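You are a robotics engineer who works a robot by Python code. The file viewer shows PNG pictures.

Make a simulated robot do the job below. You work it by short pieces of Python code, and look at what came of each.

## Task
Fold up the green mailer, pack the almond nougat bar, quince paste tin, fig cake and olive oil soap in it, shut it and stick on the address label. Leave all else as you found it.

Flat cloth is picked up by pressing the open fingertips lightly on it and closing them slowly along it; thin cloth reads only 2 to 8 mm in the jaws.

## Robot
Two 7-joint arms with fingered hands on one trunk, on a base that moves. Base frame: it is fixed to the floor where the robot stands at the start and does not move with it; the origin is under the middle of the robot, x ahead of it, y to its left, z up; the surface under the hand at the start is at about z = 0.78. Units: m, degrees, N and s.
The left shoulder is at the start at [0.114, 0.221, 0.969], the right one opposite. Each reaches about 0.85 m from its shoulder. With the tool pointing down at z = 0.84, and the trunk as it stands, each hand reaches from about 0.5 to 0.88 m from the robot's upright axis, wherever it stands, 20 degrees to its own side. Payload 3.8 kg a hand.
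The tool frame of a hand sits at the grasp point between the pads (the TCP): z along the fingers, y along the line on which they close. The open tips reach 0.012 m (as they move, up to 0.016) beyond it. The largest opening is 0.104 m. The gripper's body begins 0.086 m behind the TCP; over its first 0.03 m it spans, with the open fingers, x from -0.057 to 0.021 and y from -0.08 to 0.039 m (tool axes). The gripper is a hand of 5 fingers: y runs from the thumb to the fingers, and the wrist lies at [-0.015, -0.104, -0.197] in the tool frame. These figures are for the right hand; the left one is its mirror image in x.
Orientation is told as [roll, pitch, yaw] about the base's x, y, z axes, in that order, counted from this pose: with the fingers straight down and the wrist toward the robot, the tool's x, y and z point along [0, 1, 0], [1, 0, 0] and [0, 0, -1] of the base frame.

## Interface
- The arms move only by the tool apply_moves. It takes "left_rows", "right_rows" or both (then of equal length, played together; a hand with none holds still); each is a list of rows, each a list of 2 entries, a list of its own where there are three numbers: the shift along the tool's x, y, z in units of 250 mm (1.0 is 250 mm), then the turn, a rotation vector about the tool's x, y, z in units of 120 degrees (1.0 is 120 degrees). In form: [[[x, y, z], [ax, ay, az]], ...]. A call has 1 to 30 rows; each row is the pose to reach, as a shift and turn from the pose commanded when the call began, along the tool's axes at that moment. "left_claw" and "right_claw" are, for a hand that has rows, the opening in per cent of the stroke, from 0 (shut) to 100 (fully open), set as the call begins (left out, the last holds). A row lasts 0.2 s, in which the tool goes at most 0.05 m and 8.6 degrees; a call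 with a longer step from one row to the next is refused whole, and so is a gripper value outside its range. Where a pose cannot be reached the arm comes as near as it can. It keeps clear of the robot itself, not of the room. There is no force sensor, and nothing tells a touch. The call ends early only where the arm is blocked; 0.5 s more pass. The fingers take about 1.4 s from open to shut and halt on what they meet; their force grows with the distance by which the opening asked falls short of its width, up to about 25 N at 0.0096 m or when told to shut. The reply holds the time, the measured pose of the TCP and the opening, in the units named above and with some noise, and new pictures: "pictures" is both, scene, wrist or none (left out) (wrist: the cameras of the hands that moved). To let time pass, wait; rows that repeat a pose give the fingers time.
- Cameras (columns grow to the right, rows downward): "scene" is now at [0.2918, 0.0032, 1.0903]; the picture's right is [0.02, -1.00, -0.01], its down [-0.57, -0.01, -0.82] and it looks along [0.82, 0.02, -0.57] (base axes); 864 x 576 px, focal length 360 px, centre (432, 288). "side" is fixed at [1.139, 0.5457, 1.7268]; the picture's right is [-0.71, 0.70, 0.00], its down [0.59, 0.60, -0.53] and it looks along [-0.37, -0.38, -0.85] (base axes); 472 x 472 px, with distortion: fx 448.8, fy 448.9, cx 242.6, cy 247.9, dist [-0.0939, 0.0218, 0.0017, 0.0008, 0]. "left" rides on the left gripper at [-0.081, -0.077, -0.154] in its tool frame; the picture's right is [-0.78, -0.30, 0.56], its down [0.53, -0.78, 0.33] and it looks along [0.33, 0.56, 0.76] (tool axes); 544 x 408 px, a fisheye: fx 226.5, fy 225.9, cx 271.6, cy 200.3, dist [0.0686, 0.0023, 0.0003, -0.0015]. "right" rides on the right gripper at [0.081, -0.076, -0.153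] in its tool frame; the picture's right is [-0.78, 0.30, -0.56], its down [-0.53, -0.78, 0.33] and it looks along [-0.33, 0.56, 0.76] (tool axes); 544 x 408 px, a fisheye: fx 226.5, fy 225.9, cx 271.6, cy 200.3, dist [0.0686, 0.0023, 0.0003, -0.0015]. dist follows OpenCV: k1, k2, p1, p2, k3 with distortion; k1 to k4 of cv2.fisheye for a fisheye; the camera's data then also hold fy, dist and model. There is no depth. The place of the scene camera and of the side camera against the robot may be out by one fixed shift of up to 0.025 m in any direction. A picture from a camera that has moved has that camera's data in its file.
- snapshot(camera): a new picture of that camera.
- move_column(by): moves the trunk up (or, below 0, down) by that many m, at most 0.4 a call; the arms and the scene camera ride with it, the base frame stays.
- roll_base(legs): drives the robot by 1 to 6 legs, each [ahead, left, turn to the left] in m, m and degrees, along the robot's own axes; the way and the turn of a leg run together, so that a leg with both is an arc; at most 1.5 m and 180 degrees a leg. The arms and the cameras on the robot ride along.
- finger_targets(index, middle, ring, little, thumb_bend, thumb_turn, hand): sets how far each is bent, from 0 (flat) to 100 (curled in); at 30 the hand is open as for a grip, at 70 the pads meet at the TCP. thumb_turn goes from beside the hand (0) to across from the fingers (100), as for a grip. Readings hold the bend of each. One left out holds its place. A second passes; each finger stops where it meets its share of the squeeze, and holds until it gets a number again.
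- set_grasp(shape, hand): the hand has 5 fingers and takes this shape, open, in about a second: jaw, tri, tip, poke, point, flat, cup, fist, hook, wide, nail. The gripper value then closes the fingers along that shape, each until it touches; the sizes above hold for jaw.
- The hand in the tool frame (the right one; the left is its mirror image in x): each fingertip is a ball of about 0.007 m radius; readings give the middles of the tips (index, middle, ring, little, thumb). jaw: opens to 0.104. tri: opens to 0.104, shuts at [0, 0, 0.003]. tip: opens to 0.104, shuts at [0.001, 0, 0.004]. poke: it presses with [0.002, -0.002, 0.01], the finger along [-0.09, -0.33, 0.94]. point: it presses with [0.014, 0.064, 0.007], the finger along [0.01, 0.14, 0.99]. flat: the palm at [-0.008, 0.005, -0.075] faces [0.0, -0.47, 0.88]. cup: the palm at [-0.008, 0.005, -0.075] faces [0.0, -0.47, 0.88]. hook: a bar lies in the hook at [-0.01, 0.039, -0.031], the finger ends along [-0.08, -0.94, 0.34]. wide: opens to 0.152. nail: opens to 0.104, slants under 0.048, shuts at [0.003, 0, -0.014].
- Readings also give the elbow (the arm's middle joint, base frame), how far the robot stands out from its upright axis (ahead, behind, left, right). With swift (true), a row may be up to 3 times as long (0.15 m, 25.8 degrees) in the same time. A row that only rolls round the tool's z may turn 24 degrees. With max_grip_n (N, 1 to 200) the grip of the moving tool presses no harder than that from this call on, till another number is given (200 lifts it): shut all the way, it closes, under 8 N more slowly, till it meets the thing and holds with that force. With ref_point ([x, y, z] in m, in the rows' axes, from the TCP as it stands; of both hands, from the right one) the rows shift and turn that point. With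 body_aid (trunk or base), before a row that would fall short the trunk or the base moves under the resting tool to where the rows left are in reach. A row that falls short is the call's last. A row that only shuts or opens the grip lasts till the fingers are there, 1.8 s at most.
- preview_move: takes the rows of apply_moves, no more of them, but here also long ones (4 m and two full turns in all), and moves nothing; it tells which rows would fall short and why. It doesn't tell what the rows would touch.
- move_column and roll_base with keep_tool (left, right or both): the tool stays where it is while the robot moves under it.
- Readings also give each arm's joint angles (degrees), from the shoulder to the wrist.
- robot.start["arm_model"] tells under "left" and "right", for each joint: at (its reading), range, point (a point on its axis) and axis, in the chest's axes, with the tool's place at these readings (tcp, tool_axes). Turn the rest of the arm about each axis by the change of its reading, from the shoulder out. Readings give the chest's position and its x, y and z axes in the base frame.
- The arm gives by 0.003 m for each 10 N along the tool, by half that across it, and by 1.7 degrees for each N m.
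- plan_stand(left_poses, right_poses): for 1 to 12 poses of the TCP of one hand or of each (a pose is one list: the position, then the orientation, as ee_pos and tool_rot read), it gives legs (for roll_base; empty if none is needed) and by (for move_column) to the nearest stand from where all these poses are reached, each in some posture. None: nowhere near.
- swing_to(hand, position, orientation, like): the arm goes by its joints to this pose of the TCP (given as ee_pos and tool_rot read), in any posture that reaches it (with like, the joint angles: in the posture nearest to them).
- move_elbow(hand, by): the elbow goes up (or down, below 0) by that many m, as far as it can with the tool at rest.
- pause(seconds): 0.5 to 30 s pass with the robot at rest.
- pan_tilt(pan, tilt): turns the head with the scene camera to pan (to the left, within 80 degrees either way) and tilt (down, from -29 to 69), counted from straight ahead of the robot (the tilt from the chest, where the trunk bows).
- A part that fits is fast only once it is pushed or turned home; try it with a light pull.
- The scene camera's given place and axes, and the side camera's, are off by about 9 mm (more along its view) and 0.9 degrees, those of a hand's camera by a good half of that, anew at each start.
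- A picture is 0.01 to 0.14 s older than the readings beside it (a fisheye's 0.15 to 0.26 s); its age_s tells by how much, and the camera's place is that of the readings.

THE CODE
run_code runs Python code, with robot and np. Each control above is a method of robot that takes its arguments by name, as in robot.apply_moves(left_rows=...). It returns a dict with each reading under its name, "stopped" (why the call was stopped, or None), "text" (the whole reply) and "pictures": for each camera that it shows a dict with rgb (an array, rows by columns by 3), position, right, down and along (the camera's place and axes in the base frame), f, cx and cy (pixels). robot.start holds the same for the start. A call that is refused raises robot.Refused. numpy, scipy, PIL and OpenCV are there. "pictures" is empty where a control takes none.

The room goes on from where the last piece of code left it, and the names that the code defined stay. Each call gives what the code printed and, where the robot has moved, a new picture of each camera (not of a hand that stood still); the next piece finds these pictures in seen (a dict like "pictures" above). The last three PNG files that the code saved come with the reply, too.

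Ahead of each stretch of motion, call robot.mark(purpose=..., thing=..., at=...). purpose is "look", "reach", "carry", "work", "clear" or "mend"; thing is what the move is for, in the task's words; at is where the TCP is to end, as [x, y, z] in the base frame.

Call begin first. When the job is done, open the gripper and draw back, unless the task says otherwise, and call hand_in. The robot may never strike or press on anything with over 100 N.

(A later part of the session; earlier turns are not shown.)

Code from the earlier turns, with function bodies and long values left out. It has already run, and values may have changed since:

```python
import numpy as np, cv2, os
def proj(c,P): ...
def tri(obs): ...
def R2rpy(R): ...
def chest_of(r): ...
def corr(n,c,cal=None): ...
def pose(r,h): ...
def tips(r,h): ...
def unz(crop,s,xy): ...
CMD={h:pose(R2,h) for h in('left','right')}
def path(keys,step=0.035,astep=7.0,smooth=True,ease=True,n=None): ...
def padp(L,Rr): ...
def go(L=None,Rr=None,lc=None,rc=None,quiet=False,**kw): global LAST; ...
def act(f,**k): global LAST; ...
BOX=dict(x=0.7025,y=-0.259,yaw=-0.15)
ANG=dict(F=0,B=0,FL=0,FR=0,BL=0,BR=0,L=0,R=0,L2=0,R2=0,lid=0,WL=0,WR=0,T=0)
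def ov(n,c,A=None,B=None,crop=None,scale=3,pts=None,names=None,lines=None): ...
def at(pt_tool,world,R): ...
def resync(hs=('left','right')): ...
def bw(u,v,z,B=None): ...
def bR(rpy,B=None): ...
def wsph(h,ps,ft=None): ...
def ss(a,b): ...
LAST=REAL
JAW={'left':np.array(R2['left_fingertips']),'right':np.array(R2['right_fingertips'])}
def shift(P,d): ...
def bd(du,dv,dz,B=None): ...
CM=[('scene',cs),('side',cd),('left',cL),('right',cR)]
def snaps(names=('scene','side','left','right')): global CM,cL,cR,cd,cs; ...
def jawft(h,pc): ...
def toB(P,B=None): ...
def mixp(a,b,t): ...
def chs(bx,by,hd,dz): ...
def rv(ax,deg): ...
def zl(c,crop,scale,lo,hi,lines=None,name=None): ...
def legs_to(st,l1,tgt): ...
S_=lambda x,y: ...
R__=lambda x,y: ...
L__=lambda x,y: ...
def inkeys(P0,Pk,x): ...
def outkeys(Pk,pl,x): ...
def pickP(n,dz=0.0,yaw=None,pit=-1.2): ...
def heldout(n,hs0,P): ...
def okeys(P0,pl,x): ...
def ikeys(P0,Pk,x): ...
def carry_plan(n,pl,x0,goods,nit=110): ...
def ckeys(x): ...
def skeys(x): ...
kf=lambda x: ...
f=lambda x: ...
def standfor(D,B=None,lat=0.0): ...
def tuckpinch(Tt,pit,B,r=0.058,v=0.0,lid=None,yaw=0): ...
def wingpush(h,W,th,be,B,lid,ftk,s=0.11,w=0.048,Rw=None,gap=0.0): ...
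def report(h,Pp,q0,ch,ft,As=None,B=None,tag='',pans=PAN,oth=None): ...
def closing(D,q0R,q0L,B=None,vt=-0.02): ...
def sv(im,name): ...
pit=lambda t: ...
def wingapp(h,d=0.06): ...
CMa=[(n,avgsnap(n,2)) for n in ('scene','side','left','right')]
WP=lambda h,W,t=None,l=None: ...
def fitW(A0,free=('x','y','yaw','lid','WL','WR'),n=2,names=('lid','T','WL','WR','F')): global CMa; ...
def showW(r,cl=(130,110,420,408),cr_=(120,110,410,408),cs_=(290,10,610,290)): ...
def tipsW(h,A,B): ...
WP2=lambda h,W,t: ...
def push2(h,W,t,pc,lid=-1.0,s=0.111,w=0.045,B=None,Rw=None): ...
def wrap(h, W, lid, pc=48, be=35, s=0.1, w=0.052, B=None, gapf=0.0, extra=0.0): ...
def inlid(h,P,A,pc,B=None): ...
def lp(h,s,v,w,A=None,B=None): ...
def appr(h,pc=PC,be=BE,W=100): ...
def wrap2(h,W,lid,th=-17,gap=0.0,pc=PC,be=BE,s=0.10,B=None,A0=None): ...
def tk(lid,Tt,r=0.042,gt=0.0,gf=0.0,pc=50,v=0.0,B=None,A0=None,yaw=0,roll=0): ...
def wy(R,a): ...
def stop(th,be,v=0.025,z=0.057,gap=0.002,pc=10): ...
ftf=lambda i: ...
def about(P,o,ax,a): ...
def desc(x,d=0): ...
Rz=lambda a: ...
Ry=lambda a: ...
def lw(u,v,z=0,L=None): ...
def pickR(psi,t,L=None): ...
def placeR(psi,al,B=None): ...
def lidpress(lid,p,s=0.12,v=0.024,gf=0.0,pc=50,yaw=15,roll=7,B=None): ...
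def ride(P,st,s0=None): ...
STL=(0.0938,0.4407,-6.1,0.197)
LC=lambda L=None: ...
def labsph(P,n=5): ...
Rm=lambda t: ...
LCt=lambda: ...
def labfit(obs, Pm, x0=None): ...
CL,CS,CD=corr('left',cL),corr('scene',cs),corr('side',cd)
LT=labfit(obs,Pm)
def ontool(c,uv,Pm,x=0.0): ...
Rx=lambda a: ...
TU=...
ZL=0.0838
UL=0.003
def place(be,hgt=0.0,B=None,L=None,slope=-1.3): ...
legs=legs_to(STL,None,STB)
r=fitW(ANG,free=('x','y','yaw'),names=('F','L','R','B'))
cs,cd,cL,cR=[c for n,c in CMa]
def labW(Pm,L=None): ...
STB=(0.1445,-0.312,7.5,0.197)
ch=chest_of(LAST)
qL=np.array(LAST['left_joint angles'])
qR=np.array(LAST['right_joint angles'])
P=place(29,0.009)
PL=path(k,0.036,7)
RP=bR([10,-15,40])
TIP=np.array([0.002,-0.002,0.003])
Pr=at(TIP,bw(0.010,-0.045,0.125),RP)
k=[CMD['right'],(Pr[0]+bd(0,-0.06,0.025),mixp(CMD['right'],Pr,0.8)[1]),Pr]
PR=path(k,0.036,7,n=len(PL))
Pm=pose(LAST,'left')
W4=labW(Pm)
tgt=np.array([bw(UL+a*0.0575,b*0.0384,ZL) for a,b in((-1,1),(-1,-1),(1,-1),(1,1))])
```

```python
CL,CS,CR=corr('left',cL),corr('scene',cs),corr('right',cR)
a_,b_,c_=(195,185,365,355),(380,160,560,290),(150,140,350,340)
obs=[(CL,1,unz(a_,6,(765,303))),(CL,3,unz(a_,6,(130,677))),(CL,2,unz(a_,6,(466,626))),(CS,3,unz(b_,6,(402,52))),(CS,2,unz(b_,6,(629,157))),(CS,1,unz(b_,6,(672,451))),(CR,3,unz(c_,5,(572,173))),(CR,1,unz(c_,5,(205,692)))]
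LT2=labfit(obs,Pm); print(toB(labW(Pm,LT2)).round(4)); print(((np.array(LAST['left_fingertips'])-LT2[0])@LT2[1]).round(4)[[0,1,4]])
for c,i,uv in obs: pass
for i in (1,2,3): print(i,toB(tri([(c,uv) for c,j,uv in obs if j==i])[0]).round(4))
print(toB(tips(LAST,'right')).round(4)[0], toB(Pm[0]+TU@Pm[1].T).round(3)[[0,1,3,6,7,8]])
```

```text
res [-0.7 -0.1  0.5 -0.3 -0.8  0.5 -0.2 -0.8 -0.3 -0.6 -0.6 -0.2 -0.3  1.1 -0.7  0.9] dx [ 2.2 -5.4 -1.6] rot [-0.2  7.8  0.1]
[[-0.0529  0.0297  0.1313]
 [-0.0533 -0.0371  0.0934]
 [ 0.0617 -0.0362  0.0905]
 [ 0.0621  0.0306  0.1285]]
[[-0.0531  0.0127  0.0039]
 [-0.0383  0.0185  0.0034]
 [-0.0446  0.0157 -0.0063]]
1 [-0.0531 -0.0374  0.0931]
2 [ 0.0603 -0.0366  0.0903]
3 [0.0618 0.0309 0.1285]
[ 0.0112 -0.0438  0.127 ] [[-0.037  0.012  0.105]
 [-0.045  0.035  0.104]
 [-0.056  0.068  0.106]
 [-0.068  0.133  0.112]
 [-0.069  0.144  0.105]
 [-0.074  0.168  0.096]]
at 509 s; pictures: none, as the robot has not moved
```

```python
LT=LT2; P=place(30,-0.0003); P=shift(P,[0,0.0005,-0.0005])
print(toB(P[0]+TU@P[1].T).round(3)[[0,1,3,4,6,7,8]].tolist()); print(toB(labW(P)).round(4).tolist())
PL=path([CMD['left'],P],0.004,2,n=3,ease=False); PL+=[P,P]
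TIP=np.array(LAST['right_fingertips'][0]); UP=-0.012
pin=lambda z,v=-0.0326,u=UP:at(TIP,bw(u,v,z),RP)
PR=path([CMD['right'],pin(0.108,-0.035,UP+0.004),pin(0.0935)],0.008,3,n=5)
print(min(ss(wsph('left',a),wsph('right',b))[0] for a,b in zip(PL,PR)))
robot.mark(purpose='carry',thing='address label (set its edge on the lid)',at=[float(x) for x in P[0]])
go(PL,PR); print(LAST['left_fingertips'],toB(tips(LAST,'right')).round(4)[0])
snaps(); Pm=pose(LAST,'left'); W4=labW(Pm); print(toB(W4).round(4))
sv(zl(corr('left',cL),(195,185,365,355),6,10,230,[(W4,(255,0,0)),(tgt,(0,0,255))]),'a.png')
sv(zl(corr('scene',cs),(380,160,560,290),6,10,230,[(W4,(255,0,0)),(tgt,(0,0,255))]),'b.png')
sv(zl(corr('right',cR),(150,120,360,330),5,10,230,[(W4,(255,0,0)),(tgt,(0,0,255))]),'c.png')
```

```text
[[-0.038, 0.01, 0.095], [-0.046, 0.034, 0.094], [-0.057, 0.067, 0.096], [-0.065, 0.086, 0.102], [-0.068, 0.132, 0.101], [-0.07, 0.143, 0.094], [-0.074, 0.167, 0.085]]
[[-0.0553, 0.0286, 0.1207], [-0.0544, -0.0379, 0.0823], [0.0606, -0.0379, 0.0849], [0.0597, 0.0286, 0.1233]]
0.034296050145649265
NOTE ["left joints allow a turn about the tool's z of: [110.0, -110.0]", "right joints allow a turn about the tool's z of: [0.0, 0.0]"]
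left [ 0.6463 -0.2878  0.8941] [39.1, -58.3, -99.5] err mm [ 1.8 -0.3  1.6] 0.3deg w 0.0 tri q [  20.   14.  -24.   79.  123.  -57. -119.]
right [ 0.6836 -0.3301  0.8796] [10.2, -15.0, 47.7] err mm [-0.2 -0.8  1.2] 0.3deg w 0.0 poke q [ 71.  54. -87. 100.  78. -24.   6.]
t 510.8 stopped None
[[-0.0073, 0.0052, 0.003], [0.0083, 0.0026, 0.0036], [0.026, -0.0045, -0.0652], [0.037, -0.0045, -0.0703], [0.0003, -0.0061, 0.0031]] [-0.0129 -0.0334  0.0961]
[[-0.0535  0.028   0.1224]
 [-0.0528 -0.0383  0.0836]
 [ 0.0621 -0.0385  0.0859]
 [ 0.0615  0.0278  0.1246]]
at 511 s; pictures: scene, right, left, side, a.png, b.png, c.png
```

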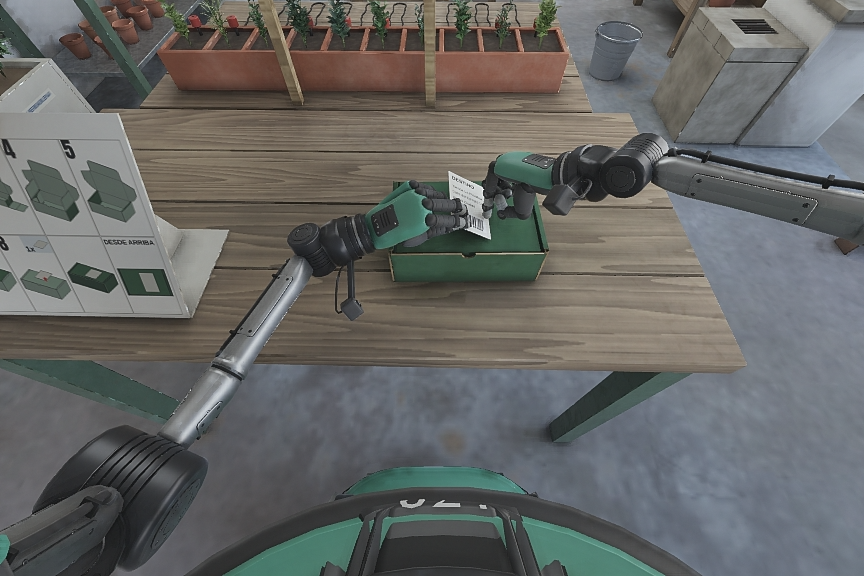

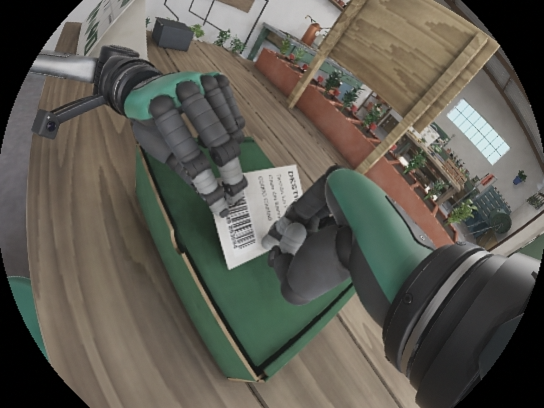

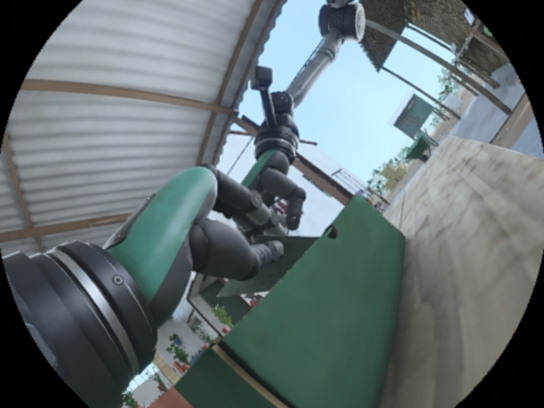

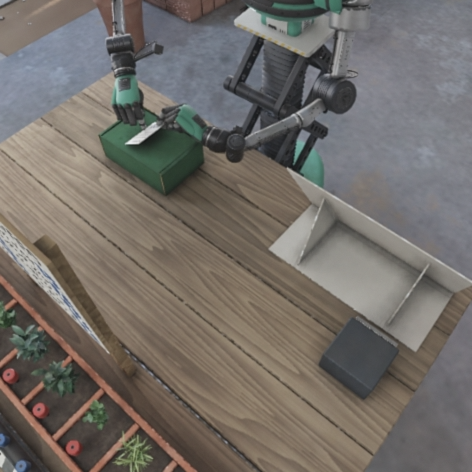

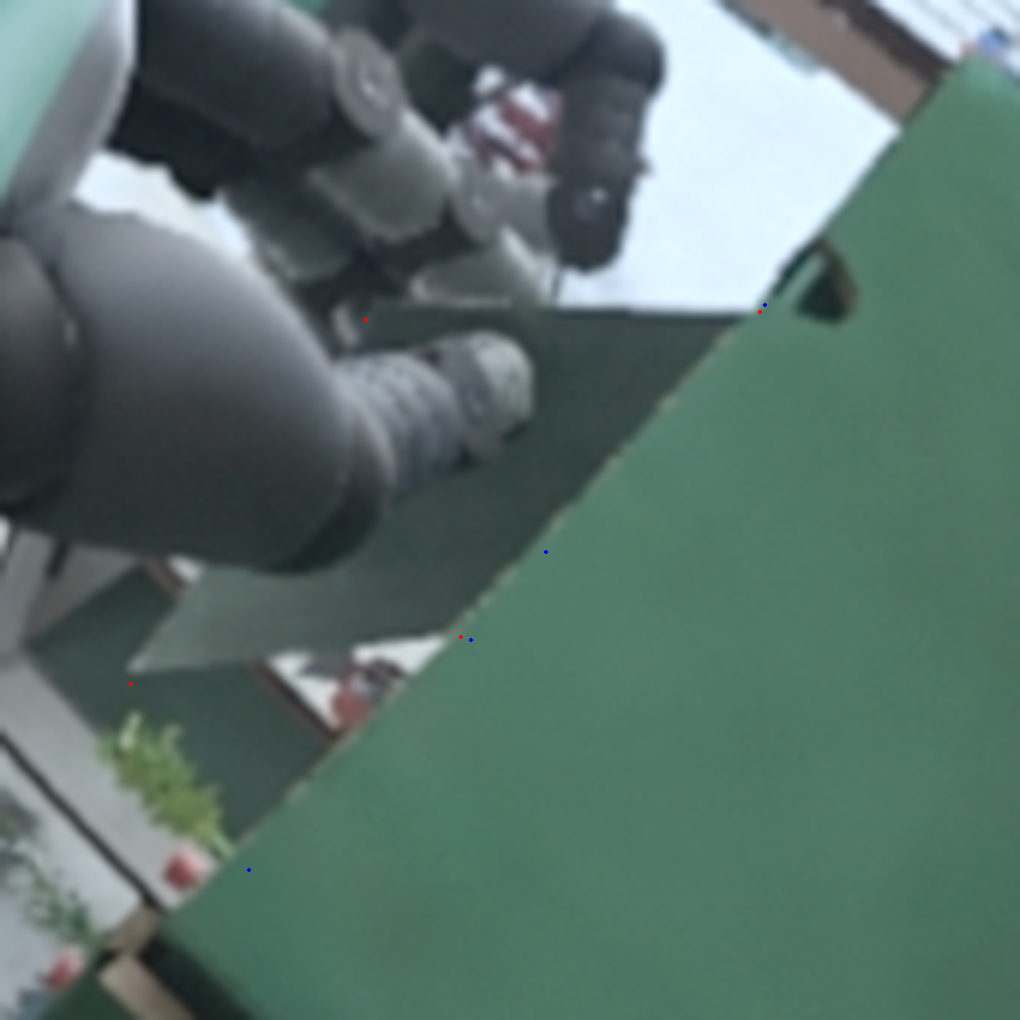

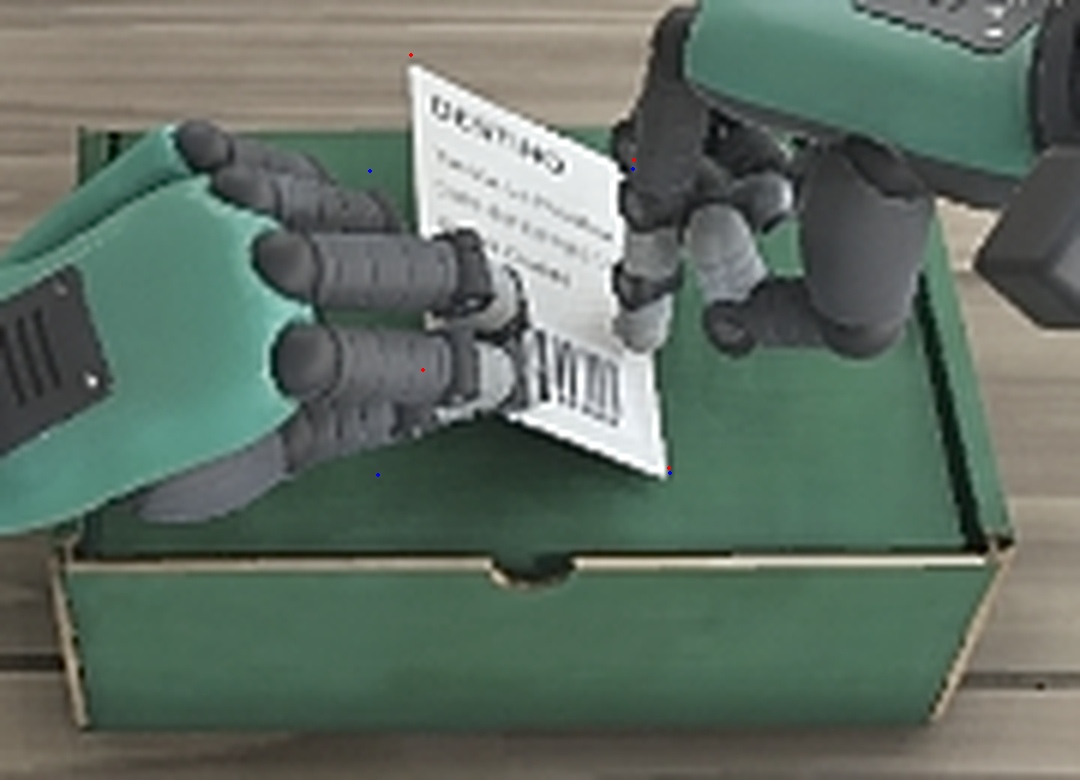

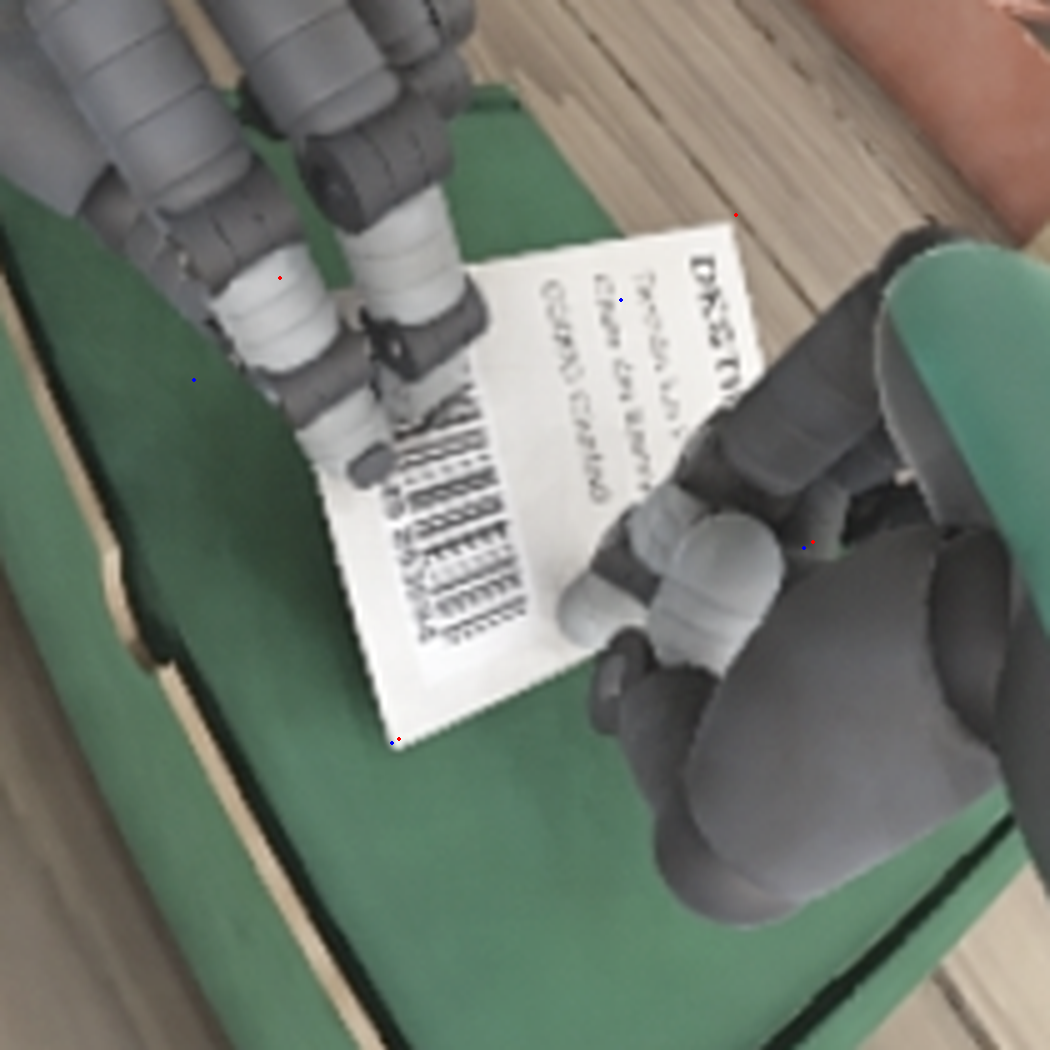

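```python
P=CMD['left']; bk=bd(-0.3,0.954,0)
PL=[shift(P,bk*a+[0,0,b]) for a,b in((0,0.0005),(0.004,0.0015),(0.014,0.002),(0.028,0.003),(0.044,0.004),(0.062,0.010),(0.078,0.024),(0.088,0.040))]
PR=[pin(z) for z in(0.0915,0.090,0.089,0.088,0.087,0.0865,0.0865,0.0865)]
report('left',PL,np.array(LAST['left_joint angles']),chest_of(LAST),None,pans=['F','L'])
robot.mark(purpose='clear',thing='address label',at=[float(x) for x in PL[-1][0]])
go(PL,PR,lc=13); print(LAST['left_fingertips'],LAST['right_fingertips'][0],toB(tips(LAST,'right')).round(4)[0])
snaps()
sv(zl(corr('side',cd),(85,85,215,205),8,10,230,[(tgt,(0,0,255))]),'a.png')
sv(zl(corr('scene',cs),(380,160,560,290),6,10,230,[(tgt,(0,0,255))]),'b.png')
sv(zl(corr('right',cR),(150,120,360,330),5,10,230,[(tgt,(0,0,255))]),'c.png')
```

```text
l n 8 err 0.000 jm  36(j5) q6min 58 dq  3 box 0.015 L card 0.10 [  13   25  -16   92  128  -60 -113] [0.2  0.04 0.94]
NOTE ["left joints allow a turn about the tool's z of: [110.0, -110.0]", "right joints allow a turn about the tool's z of: [0.0, 0.0]"]
left [ 0.6076 -0.2068  0.9327] [39.1, -58.3, -99.4] err mm [0.3 0.9 0.2] 0.3deg w 0.0142 tri q [  13.   25.  -16.   92.  127.  -60. -112.]
right [ 0.6836 -0.3297  0.874 ] [10.2, -15.0, 47.7] err mm [-0.2 -0.4  2.6] 0.3deg w 0.0 poke q [ 70.  53. -87.  99.  78. -23.   6.]
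t 513.1 stopped None
[[-0.0077, 0.0132, 0.0037], [0.0092, 0.0143, 0.0038], [0.0249, -0.0077, -0.0552], [0.0357, -0.008, -0.0623], [-0.0005, -0.0152, 0.003]] [0.0014, -0.0008, 0.0023] [-0.0127 -0.0343  0.0898]
at 513 s; pictures: scene, right, left, side, a.png, b.png, c.png
```

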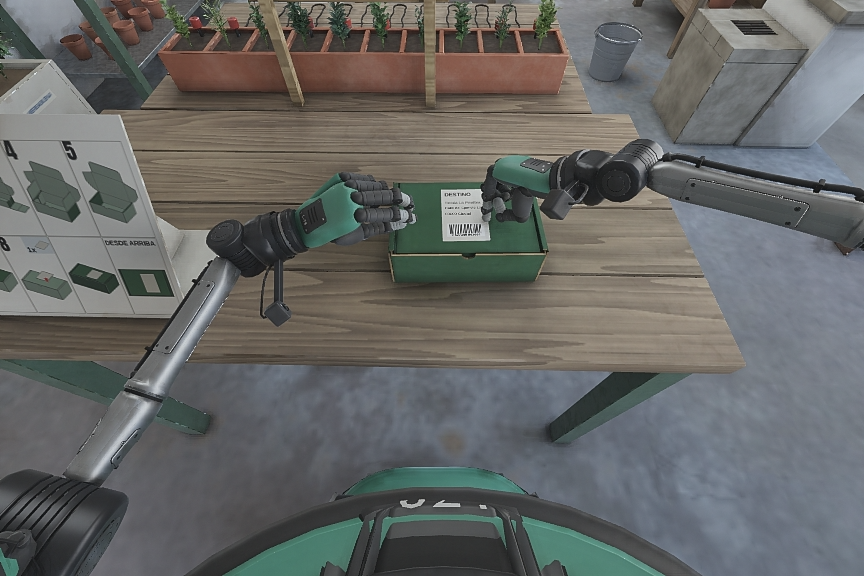

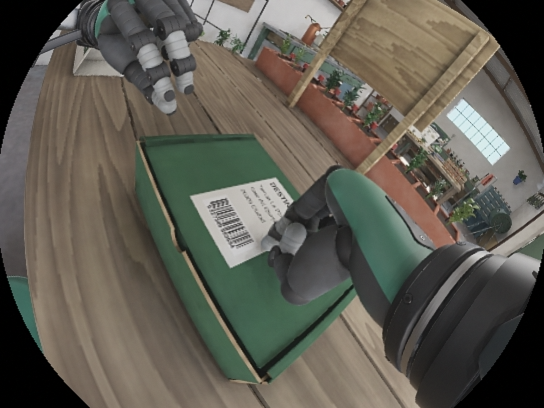

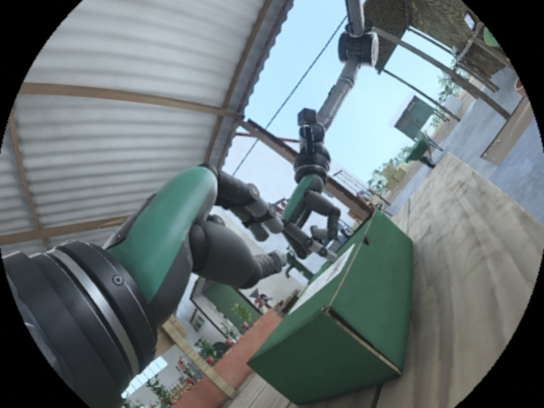

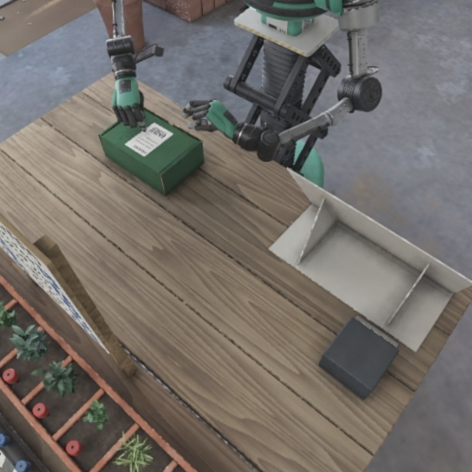

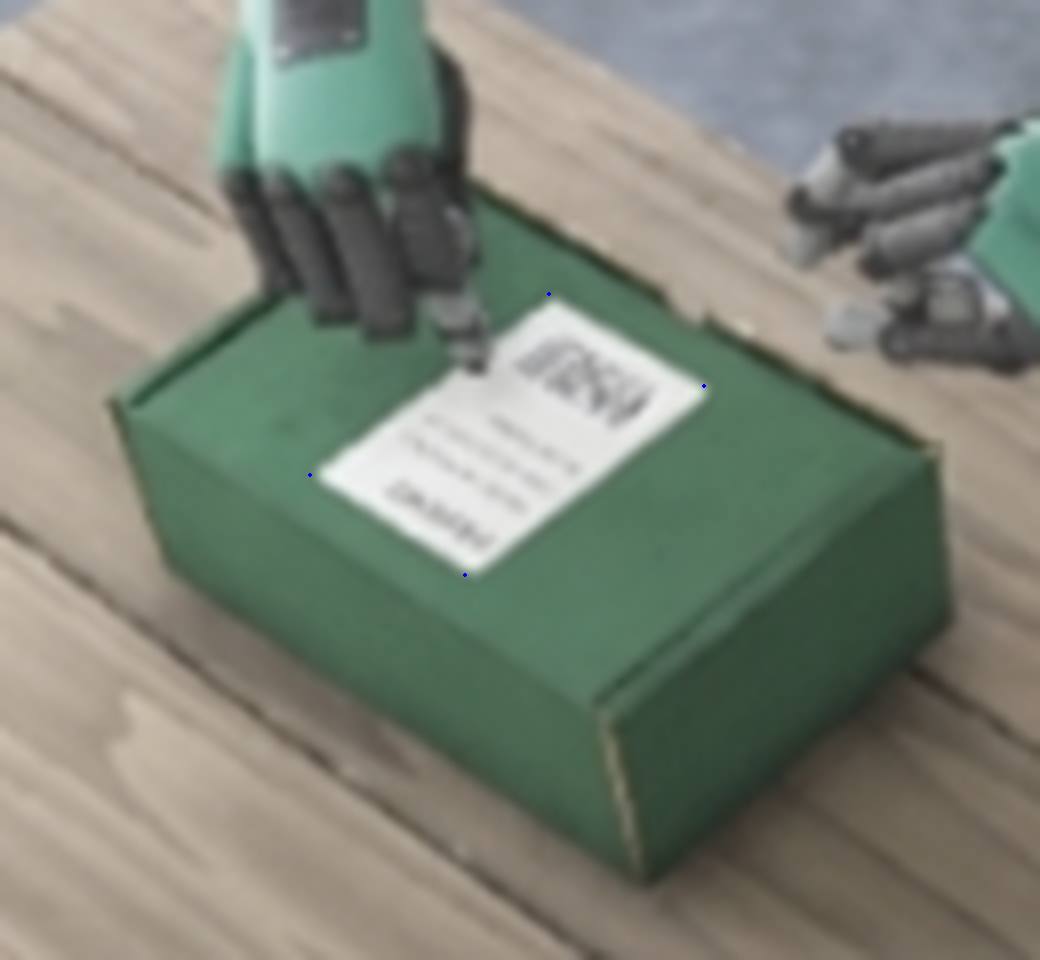

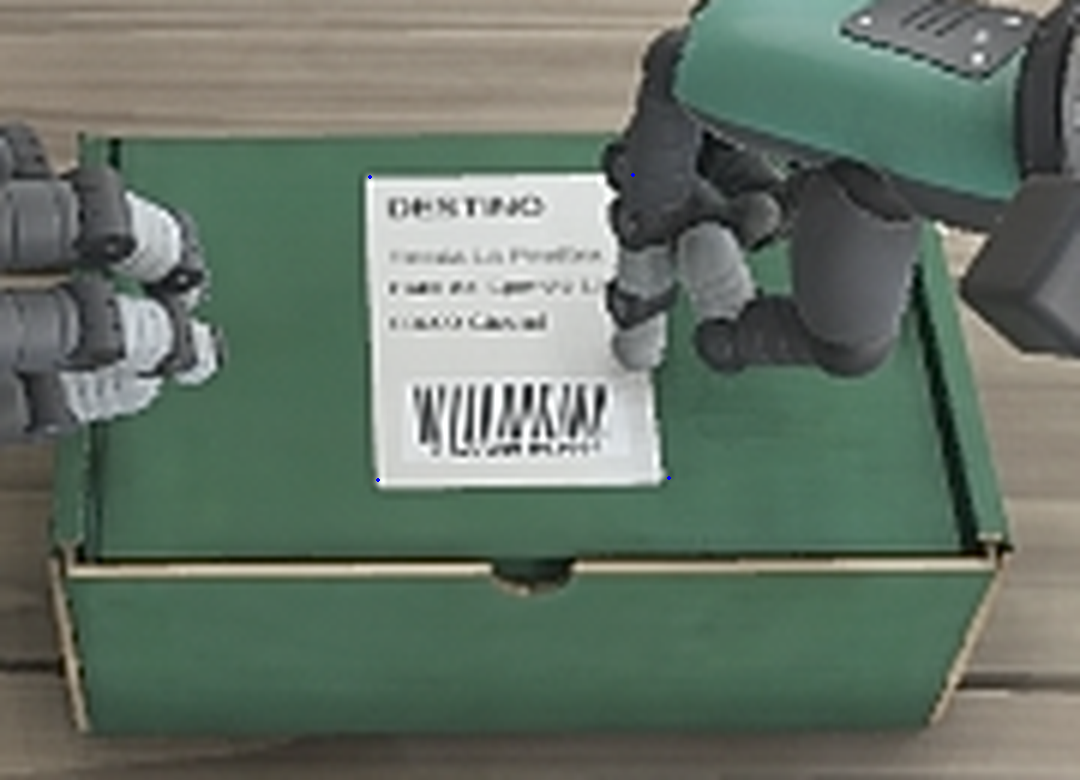

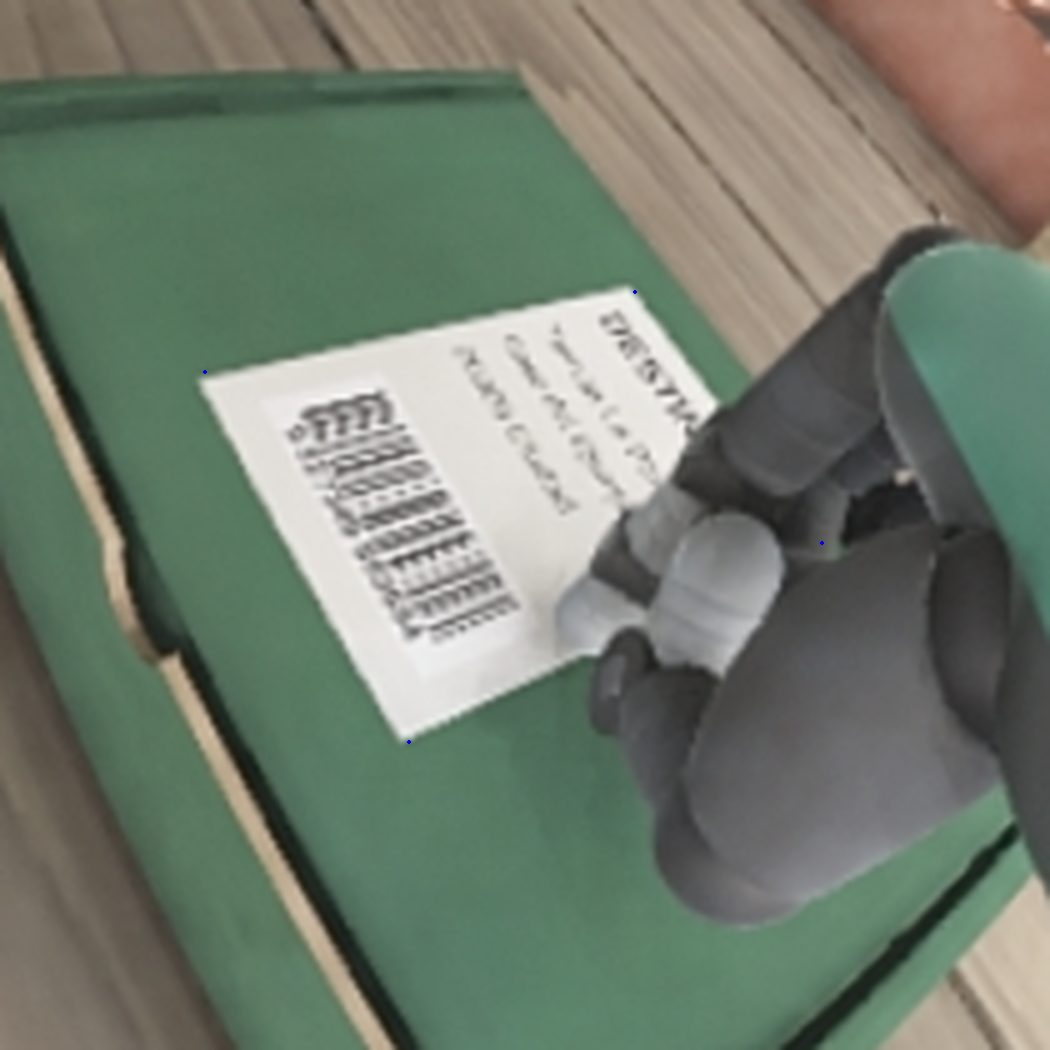

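```python
zs=lambda u:0.0905+(u+0.012)*0.0227
def hop(u0,v0,u1,v1,dep=0.0055):
    up=0.007
    return [pin(zs(u0)+0.002,v0,u0),pin(zs(u0)+up,v0+(v1-v0)*0.25,u0+(u1-u0)*0.25),pin(zs(u1)+up,v0+(v1-v0)*0.8,u0+(u1-u0)*0.8),pin(zs(u1)+0.001,v1,u1),pin(zs(u1)-dep*0.6,v1,u1),pin(zs(u1)-dep,v1,u1)]
PR=hop(UP,-0.0326,0.002,0.0,0.006)
robot.mark(purpose='work',thing='address label (press it on)',at=[float(x) for x in PR[-1][0]])
go(None,PR); print(LAST['right_fingertips'][0],toB(tips(LAST,'right')).round(4)[0])
snaps()
sv(zl(corr('side',cd),(85,85,215,205),8,10,230,[(tgt,(0,0,255))]),'a.png')
sv(zl(corr('scene',cs),(380,160,560,290),6,10,230,[(tgt,(0,0,255))]),'b.png')
sv(zl(corr('left',cL),(240,190,430,408),5,10,200),'c.png')
```

```text
NOTE ["right joints allow a turn about the tool's z of: [0.0, 0.0]"]
left [ 0.6075 -0.2064  0.9327] [39.2, -58.3, -99.5] err mm [0.2 1.3 0.2] 0.3deg w 0.0142 tri q [  13.   25.  -16.   92.  127.  -60. -112.]
right [ 0.6947 -0.2921  0.8736] [10.2, -15.3, 47.7] err mm [1.3 3.  3.9] 0.4deg w 0.0 poke q [ 70.  46. -86.  95.  73. -25.  11.]
t 514.8 stopped None
[0.0014, -0.0008, 0.0023] [0.0033 0.0015 0.0894]
at 515 s; pictures: scene, right, side, a.png, b.png, c.png
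```

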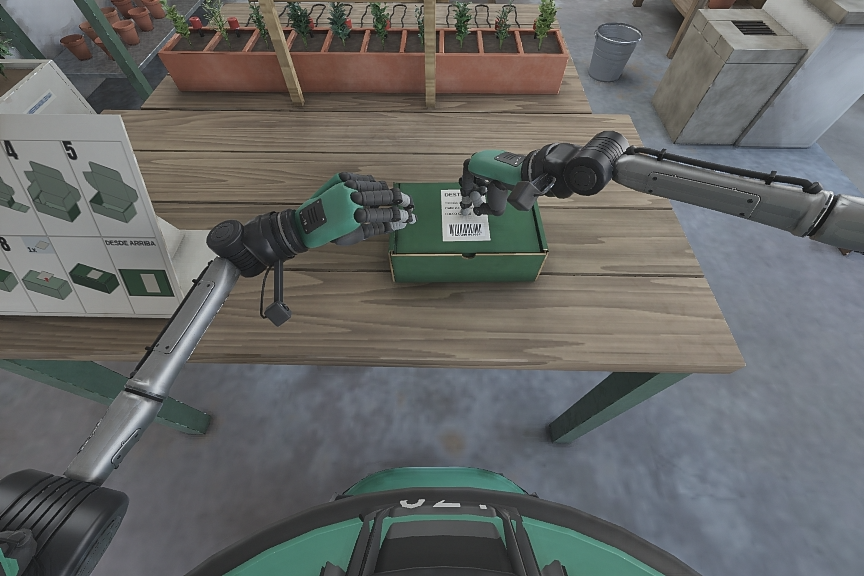

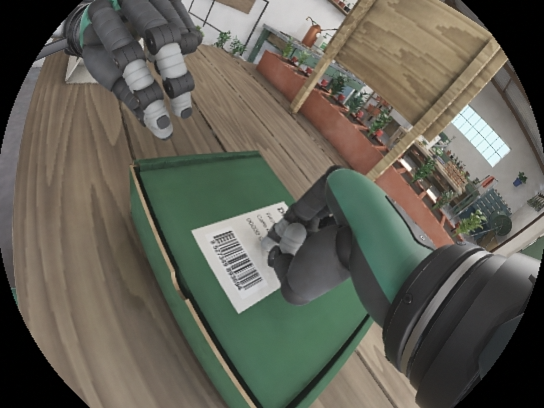

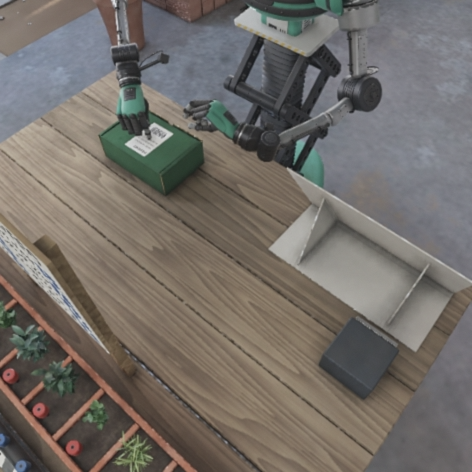

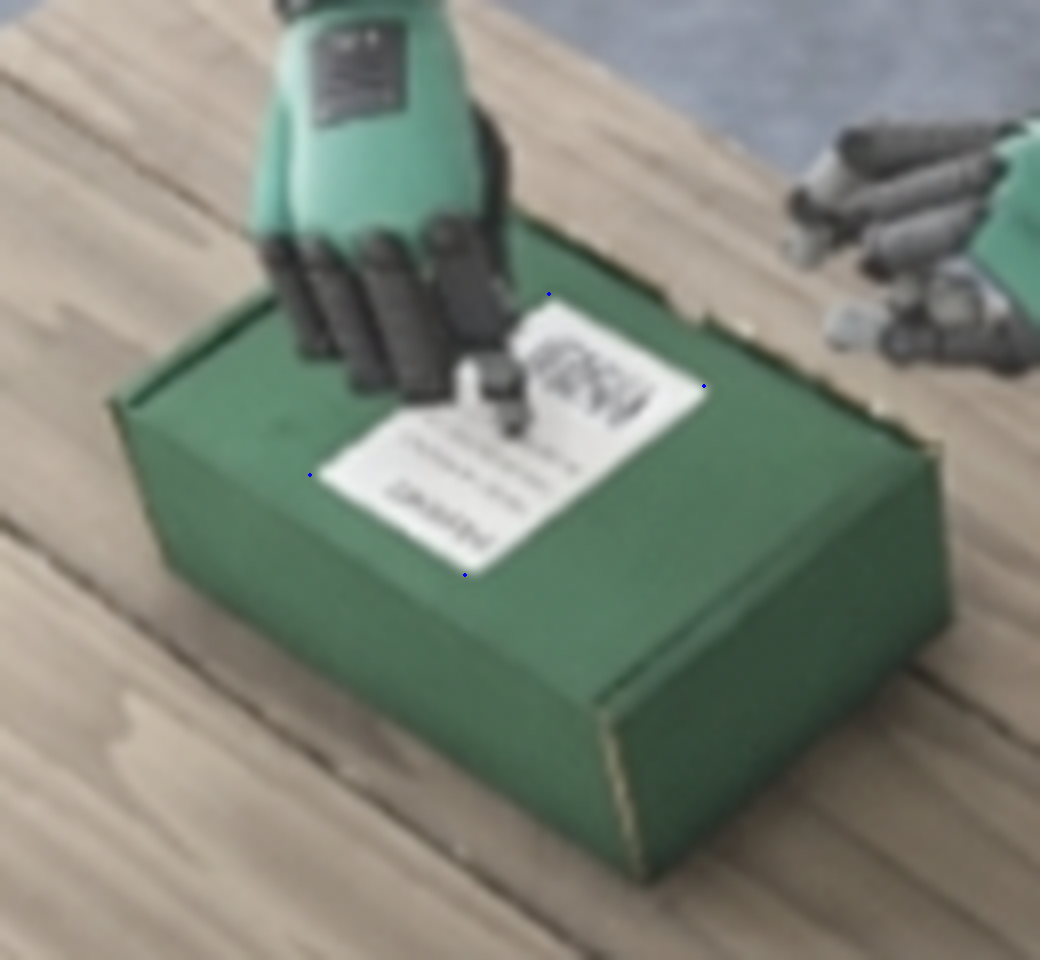

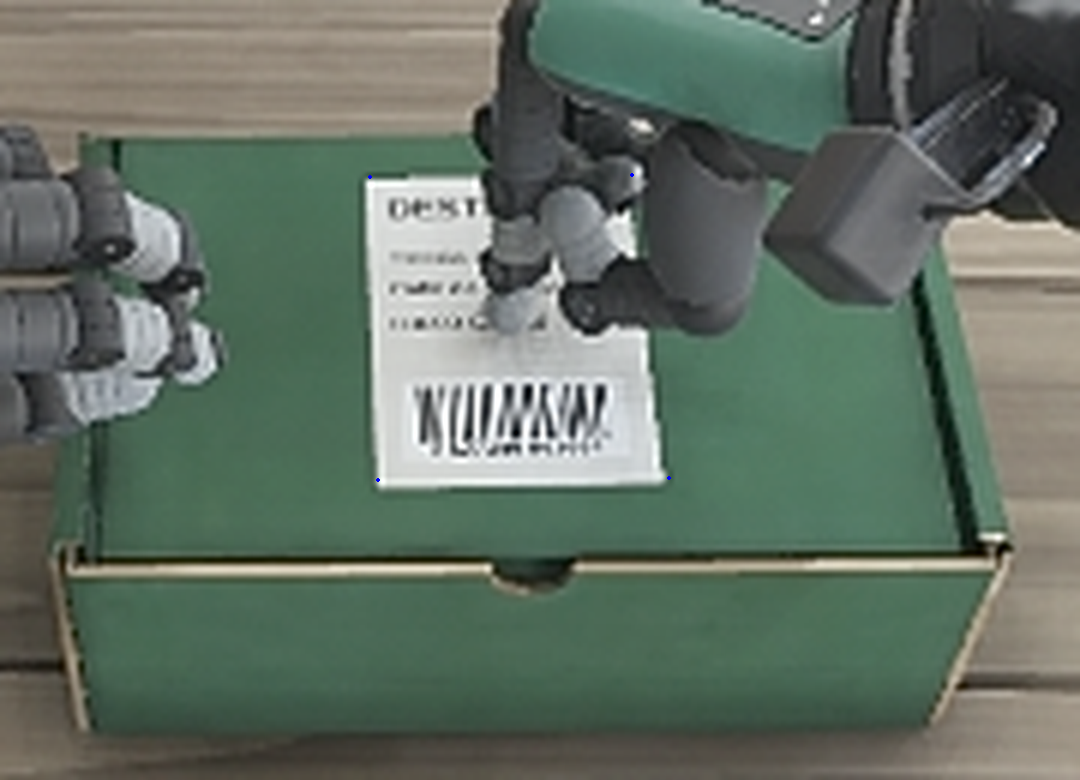

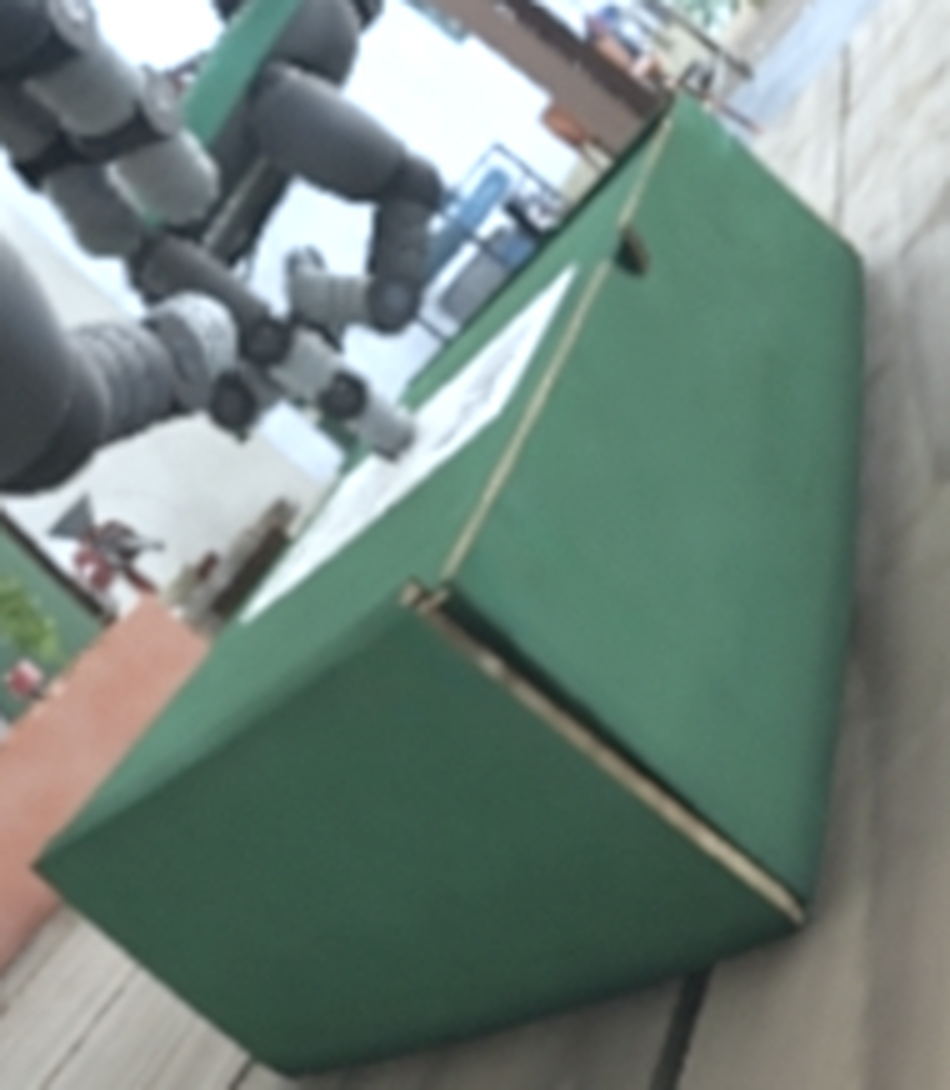

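```python
pts4=[(0.002,0.0),(0.043,-0.024),(0.043,0.022),(-0.038,0.022),(-0.038,-0.024)]
PR=[]
for a,b in zip(pts4[:-1],pts4[1:]):
    hp=hop(*a,*b,0.0062); PR+=hp+[hp[-1]]
al=[CMD['right']]+PR; print(max(np.linalg.norm(x[0]-y[0]) for x,y in zip(al[:-1],al[1:])))
ch=chest_of(LAST); qL=np.array(LAST['left_joint angles']); qR=np.array(LAST['right_joint angles'])
PLe=(bw(-0.135,0.165,0.225),pickR(48,35,dict(yaw=7.6)))
PL=path([CMD['left'],(CMD['left'][0]+bd(-0.025,0.03,0.04),mixp(CMD['left'],PLe,0.4)[1]),PLe],0.025,6)
fo=np.array(LAST['left_fingertips']); fo[[0,1,4]]=JAW['left'][[0,1,4]]
report('left',PL,qL,ch,fo); report('right',PR,qR,ch,None,pans=['F','L','R'])
Lp,Rp=padp(PL,PR); dmin=min(ss(wsph('left',a,fo),wsph('right',b))[0] for a,b in zip(Lp,Rp)); print(dmin,len(PL),len(PR))
assert dmin>0.02
robot.mark(purpose='work',thing='address label (press it on)',at=[float(x) for x in PR[-1][0]])
go(PL,PR,lc=100); print(LAST['right_fingertips'][0],toB(tips(LAST,'right')).round(4)[0])
snaps()
sv(zl(corr('side',cd),(85,85,215,205),8,10,230,[(tgt,(0,0,255))]),'a.png')
sv(zl(corr('scene',cs),(380,160,560,290),6,10,230,[(tgt,(0,0,255))]),'b.png')
```

```text
0.04458792793671844
           l n 7 err 0.000 jm   9(j4) q6min 15 dq  8 box 0.021 L card 0.11 [-20  51   1 135 121 -15 -74] [0.07 0.13 1.02]
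           r n28 err 0.000 jm  38(j4) q6min 22 dq 13 box 0.034 F card 0.41 [ 72  55 -91 105  67 -22  18] [ 0.41 -0.72  1.12]
0.09728065769035445 7 28
NOTE ["left joints allow a turn about the tool's z of: [210.0, -30.0]", "right joints allow a turn about the tool's z of: [0.0, 0.0]"]
left [ 0.5353 -0.1469  1.0057] [0.3, -55.0, -40.6] err mm [ 0.7  0.4 -1.3] 0.2deg w 0.0976 tri q [-20.  51.   1. 134. 122. -15. -76.]
right [ 0.6555 -0.3235  0.871 ] [10.0, -15.3, 47.8] err mm [-1.4  0.7  2.4] 0.4deg w 0.0 poke q [ 70.  55. -88. 105.  67. -23.  17.]
t 520.9 stopped None
[0.0027, -0.0023, 0.0026] [-0.0416 -0.0244  0.0864]
at 522 s; pictures: scene, right, left, side, a.png, b.png
```

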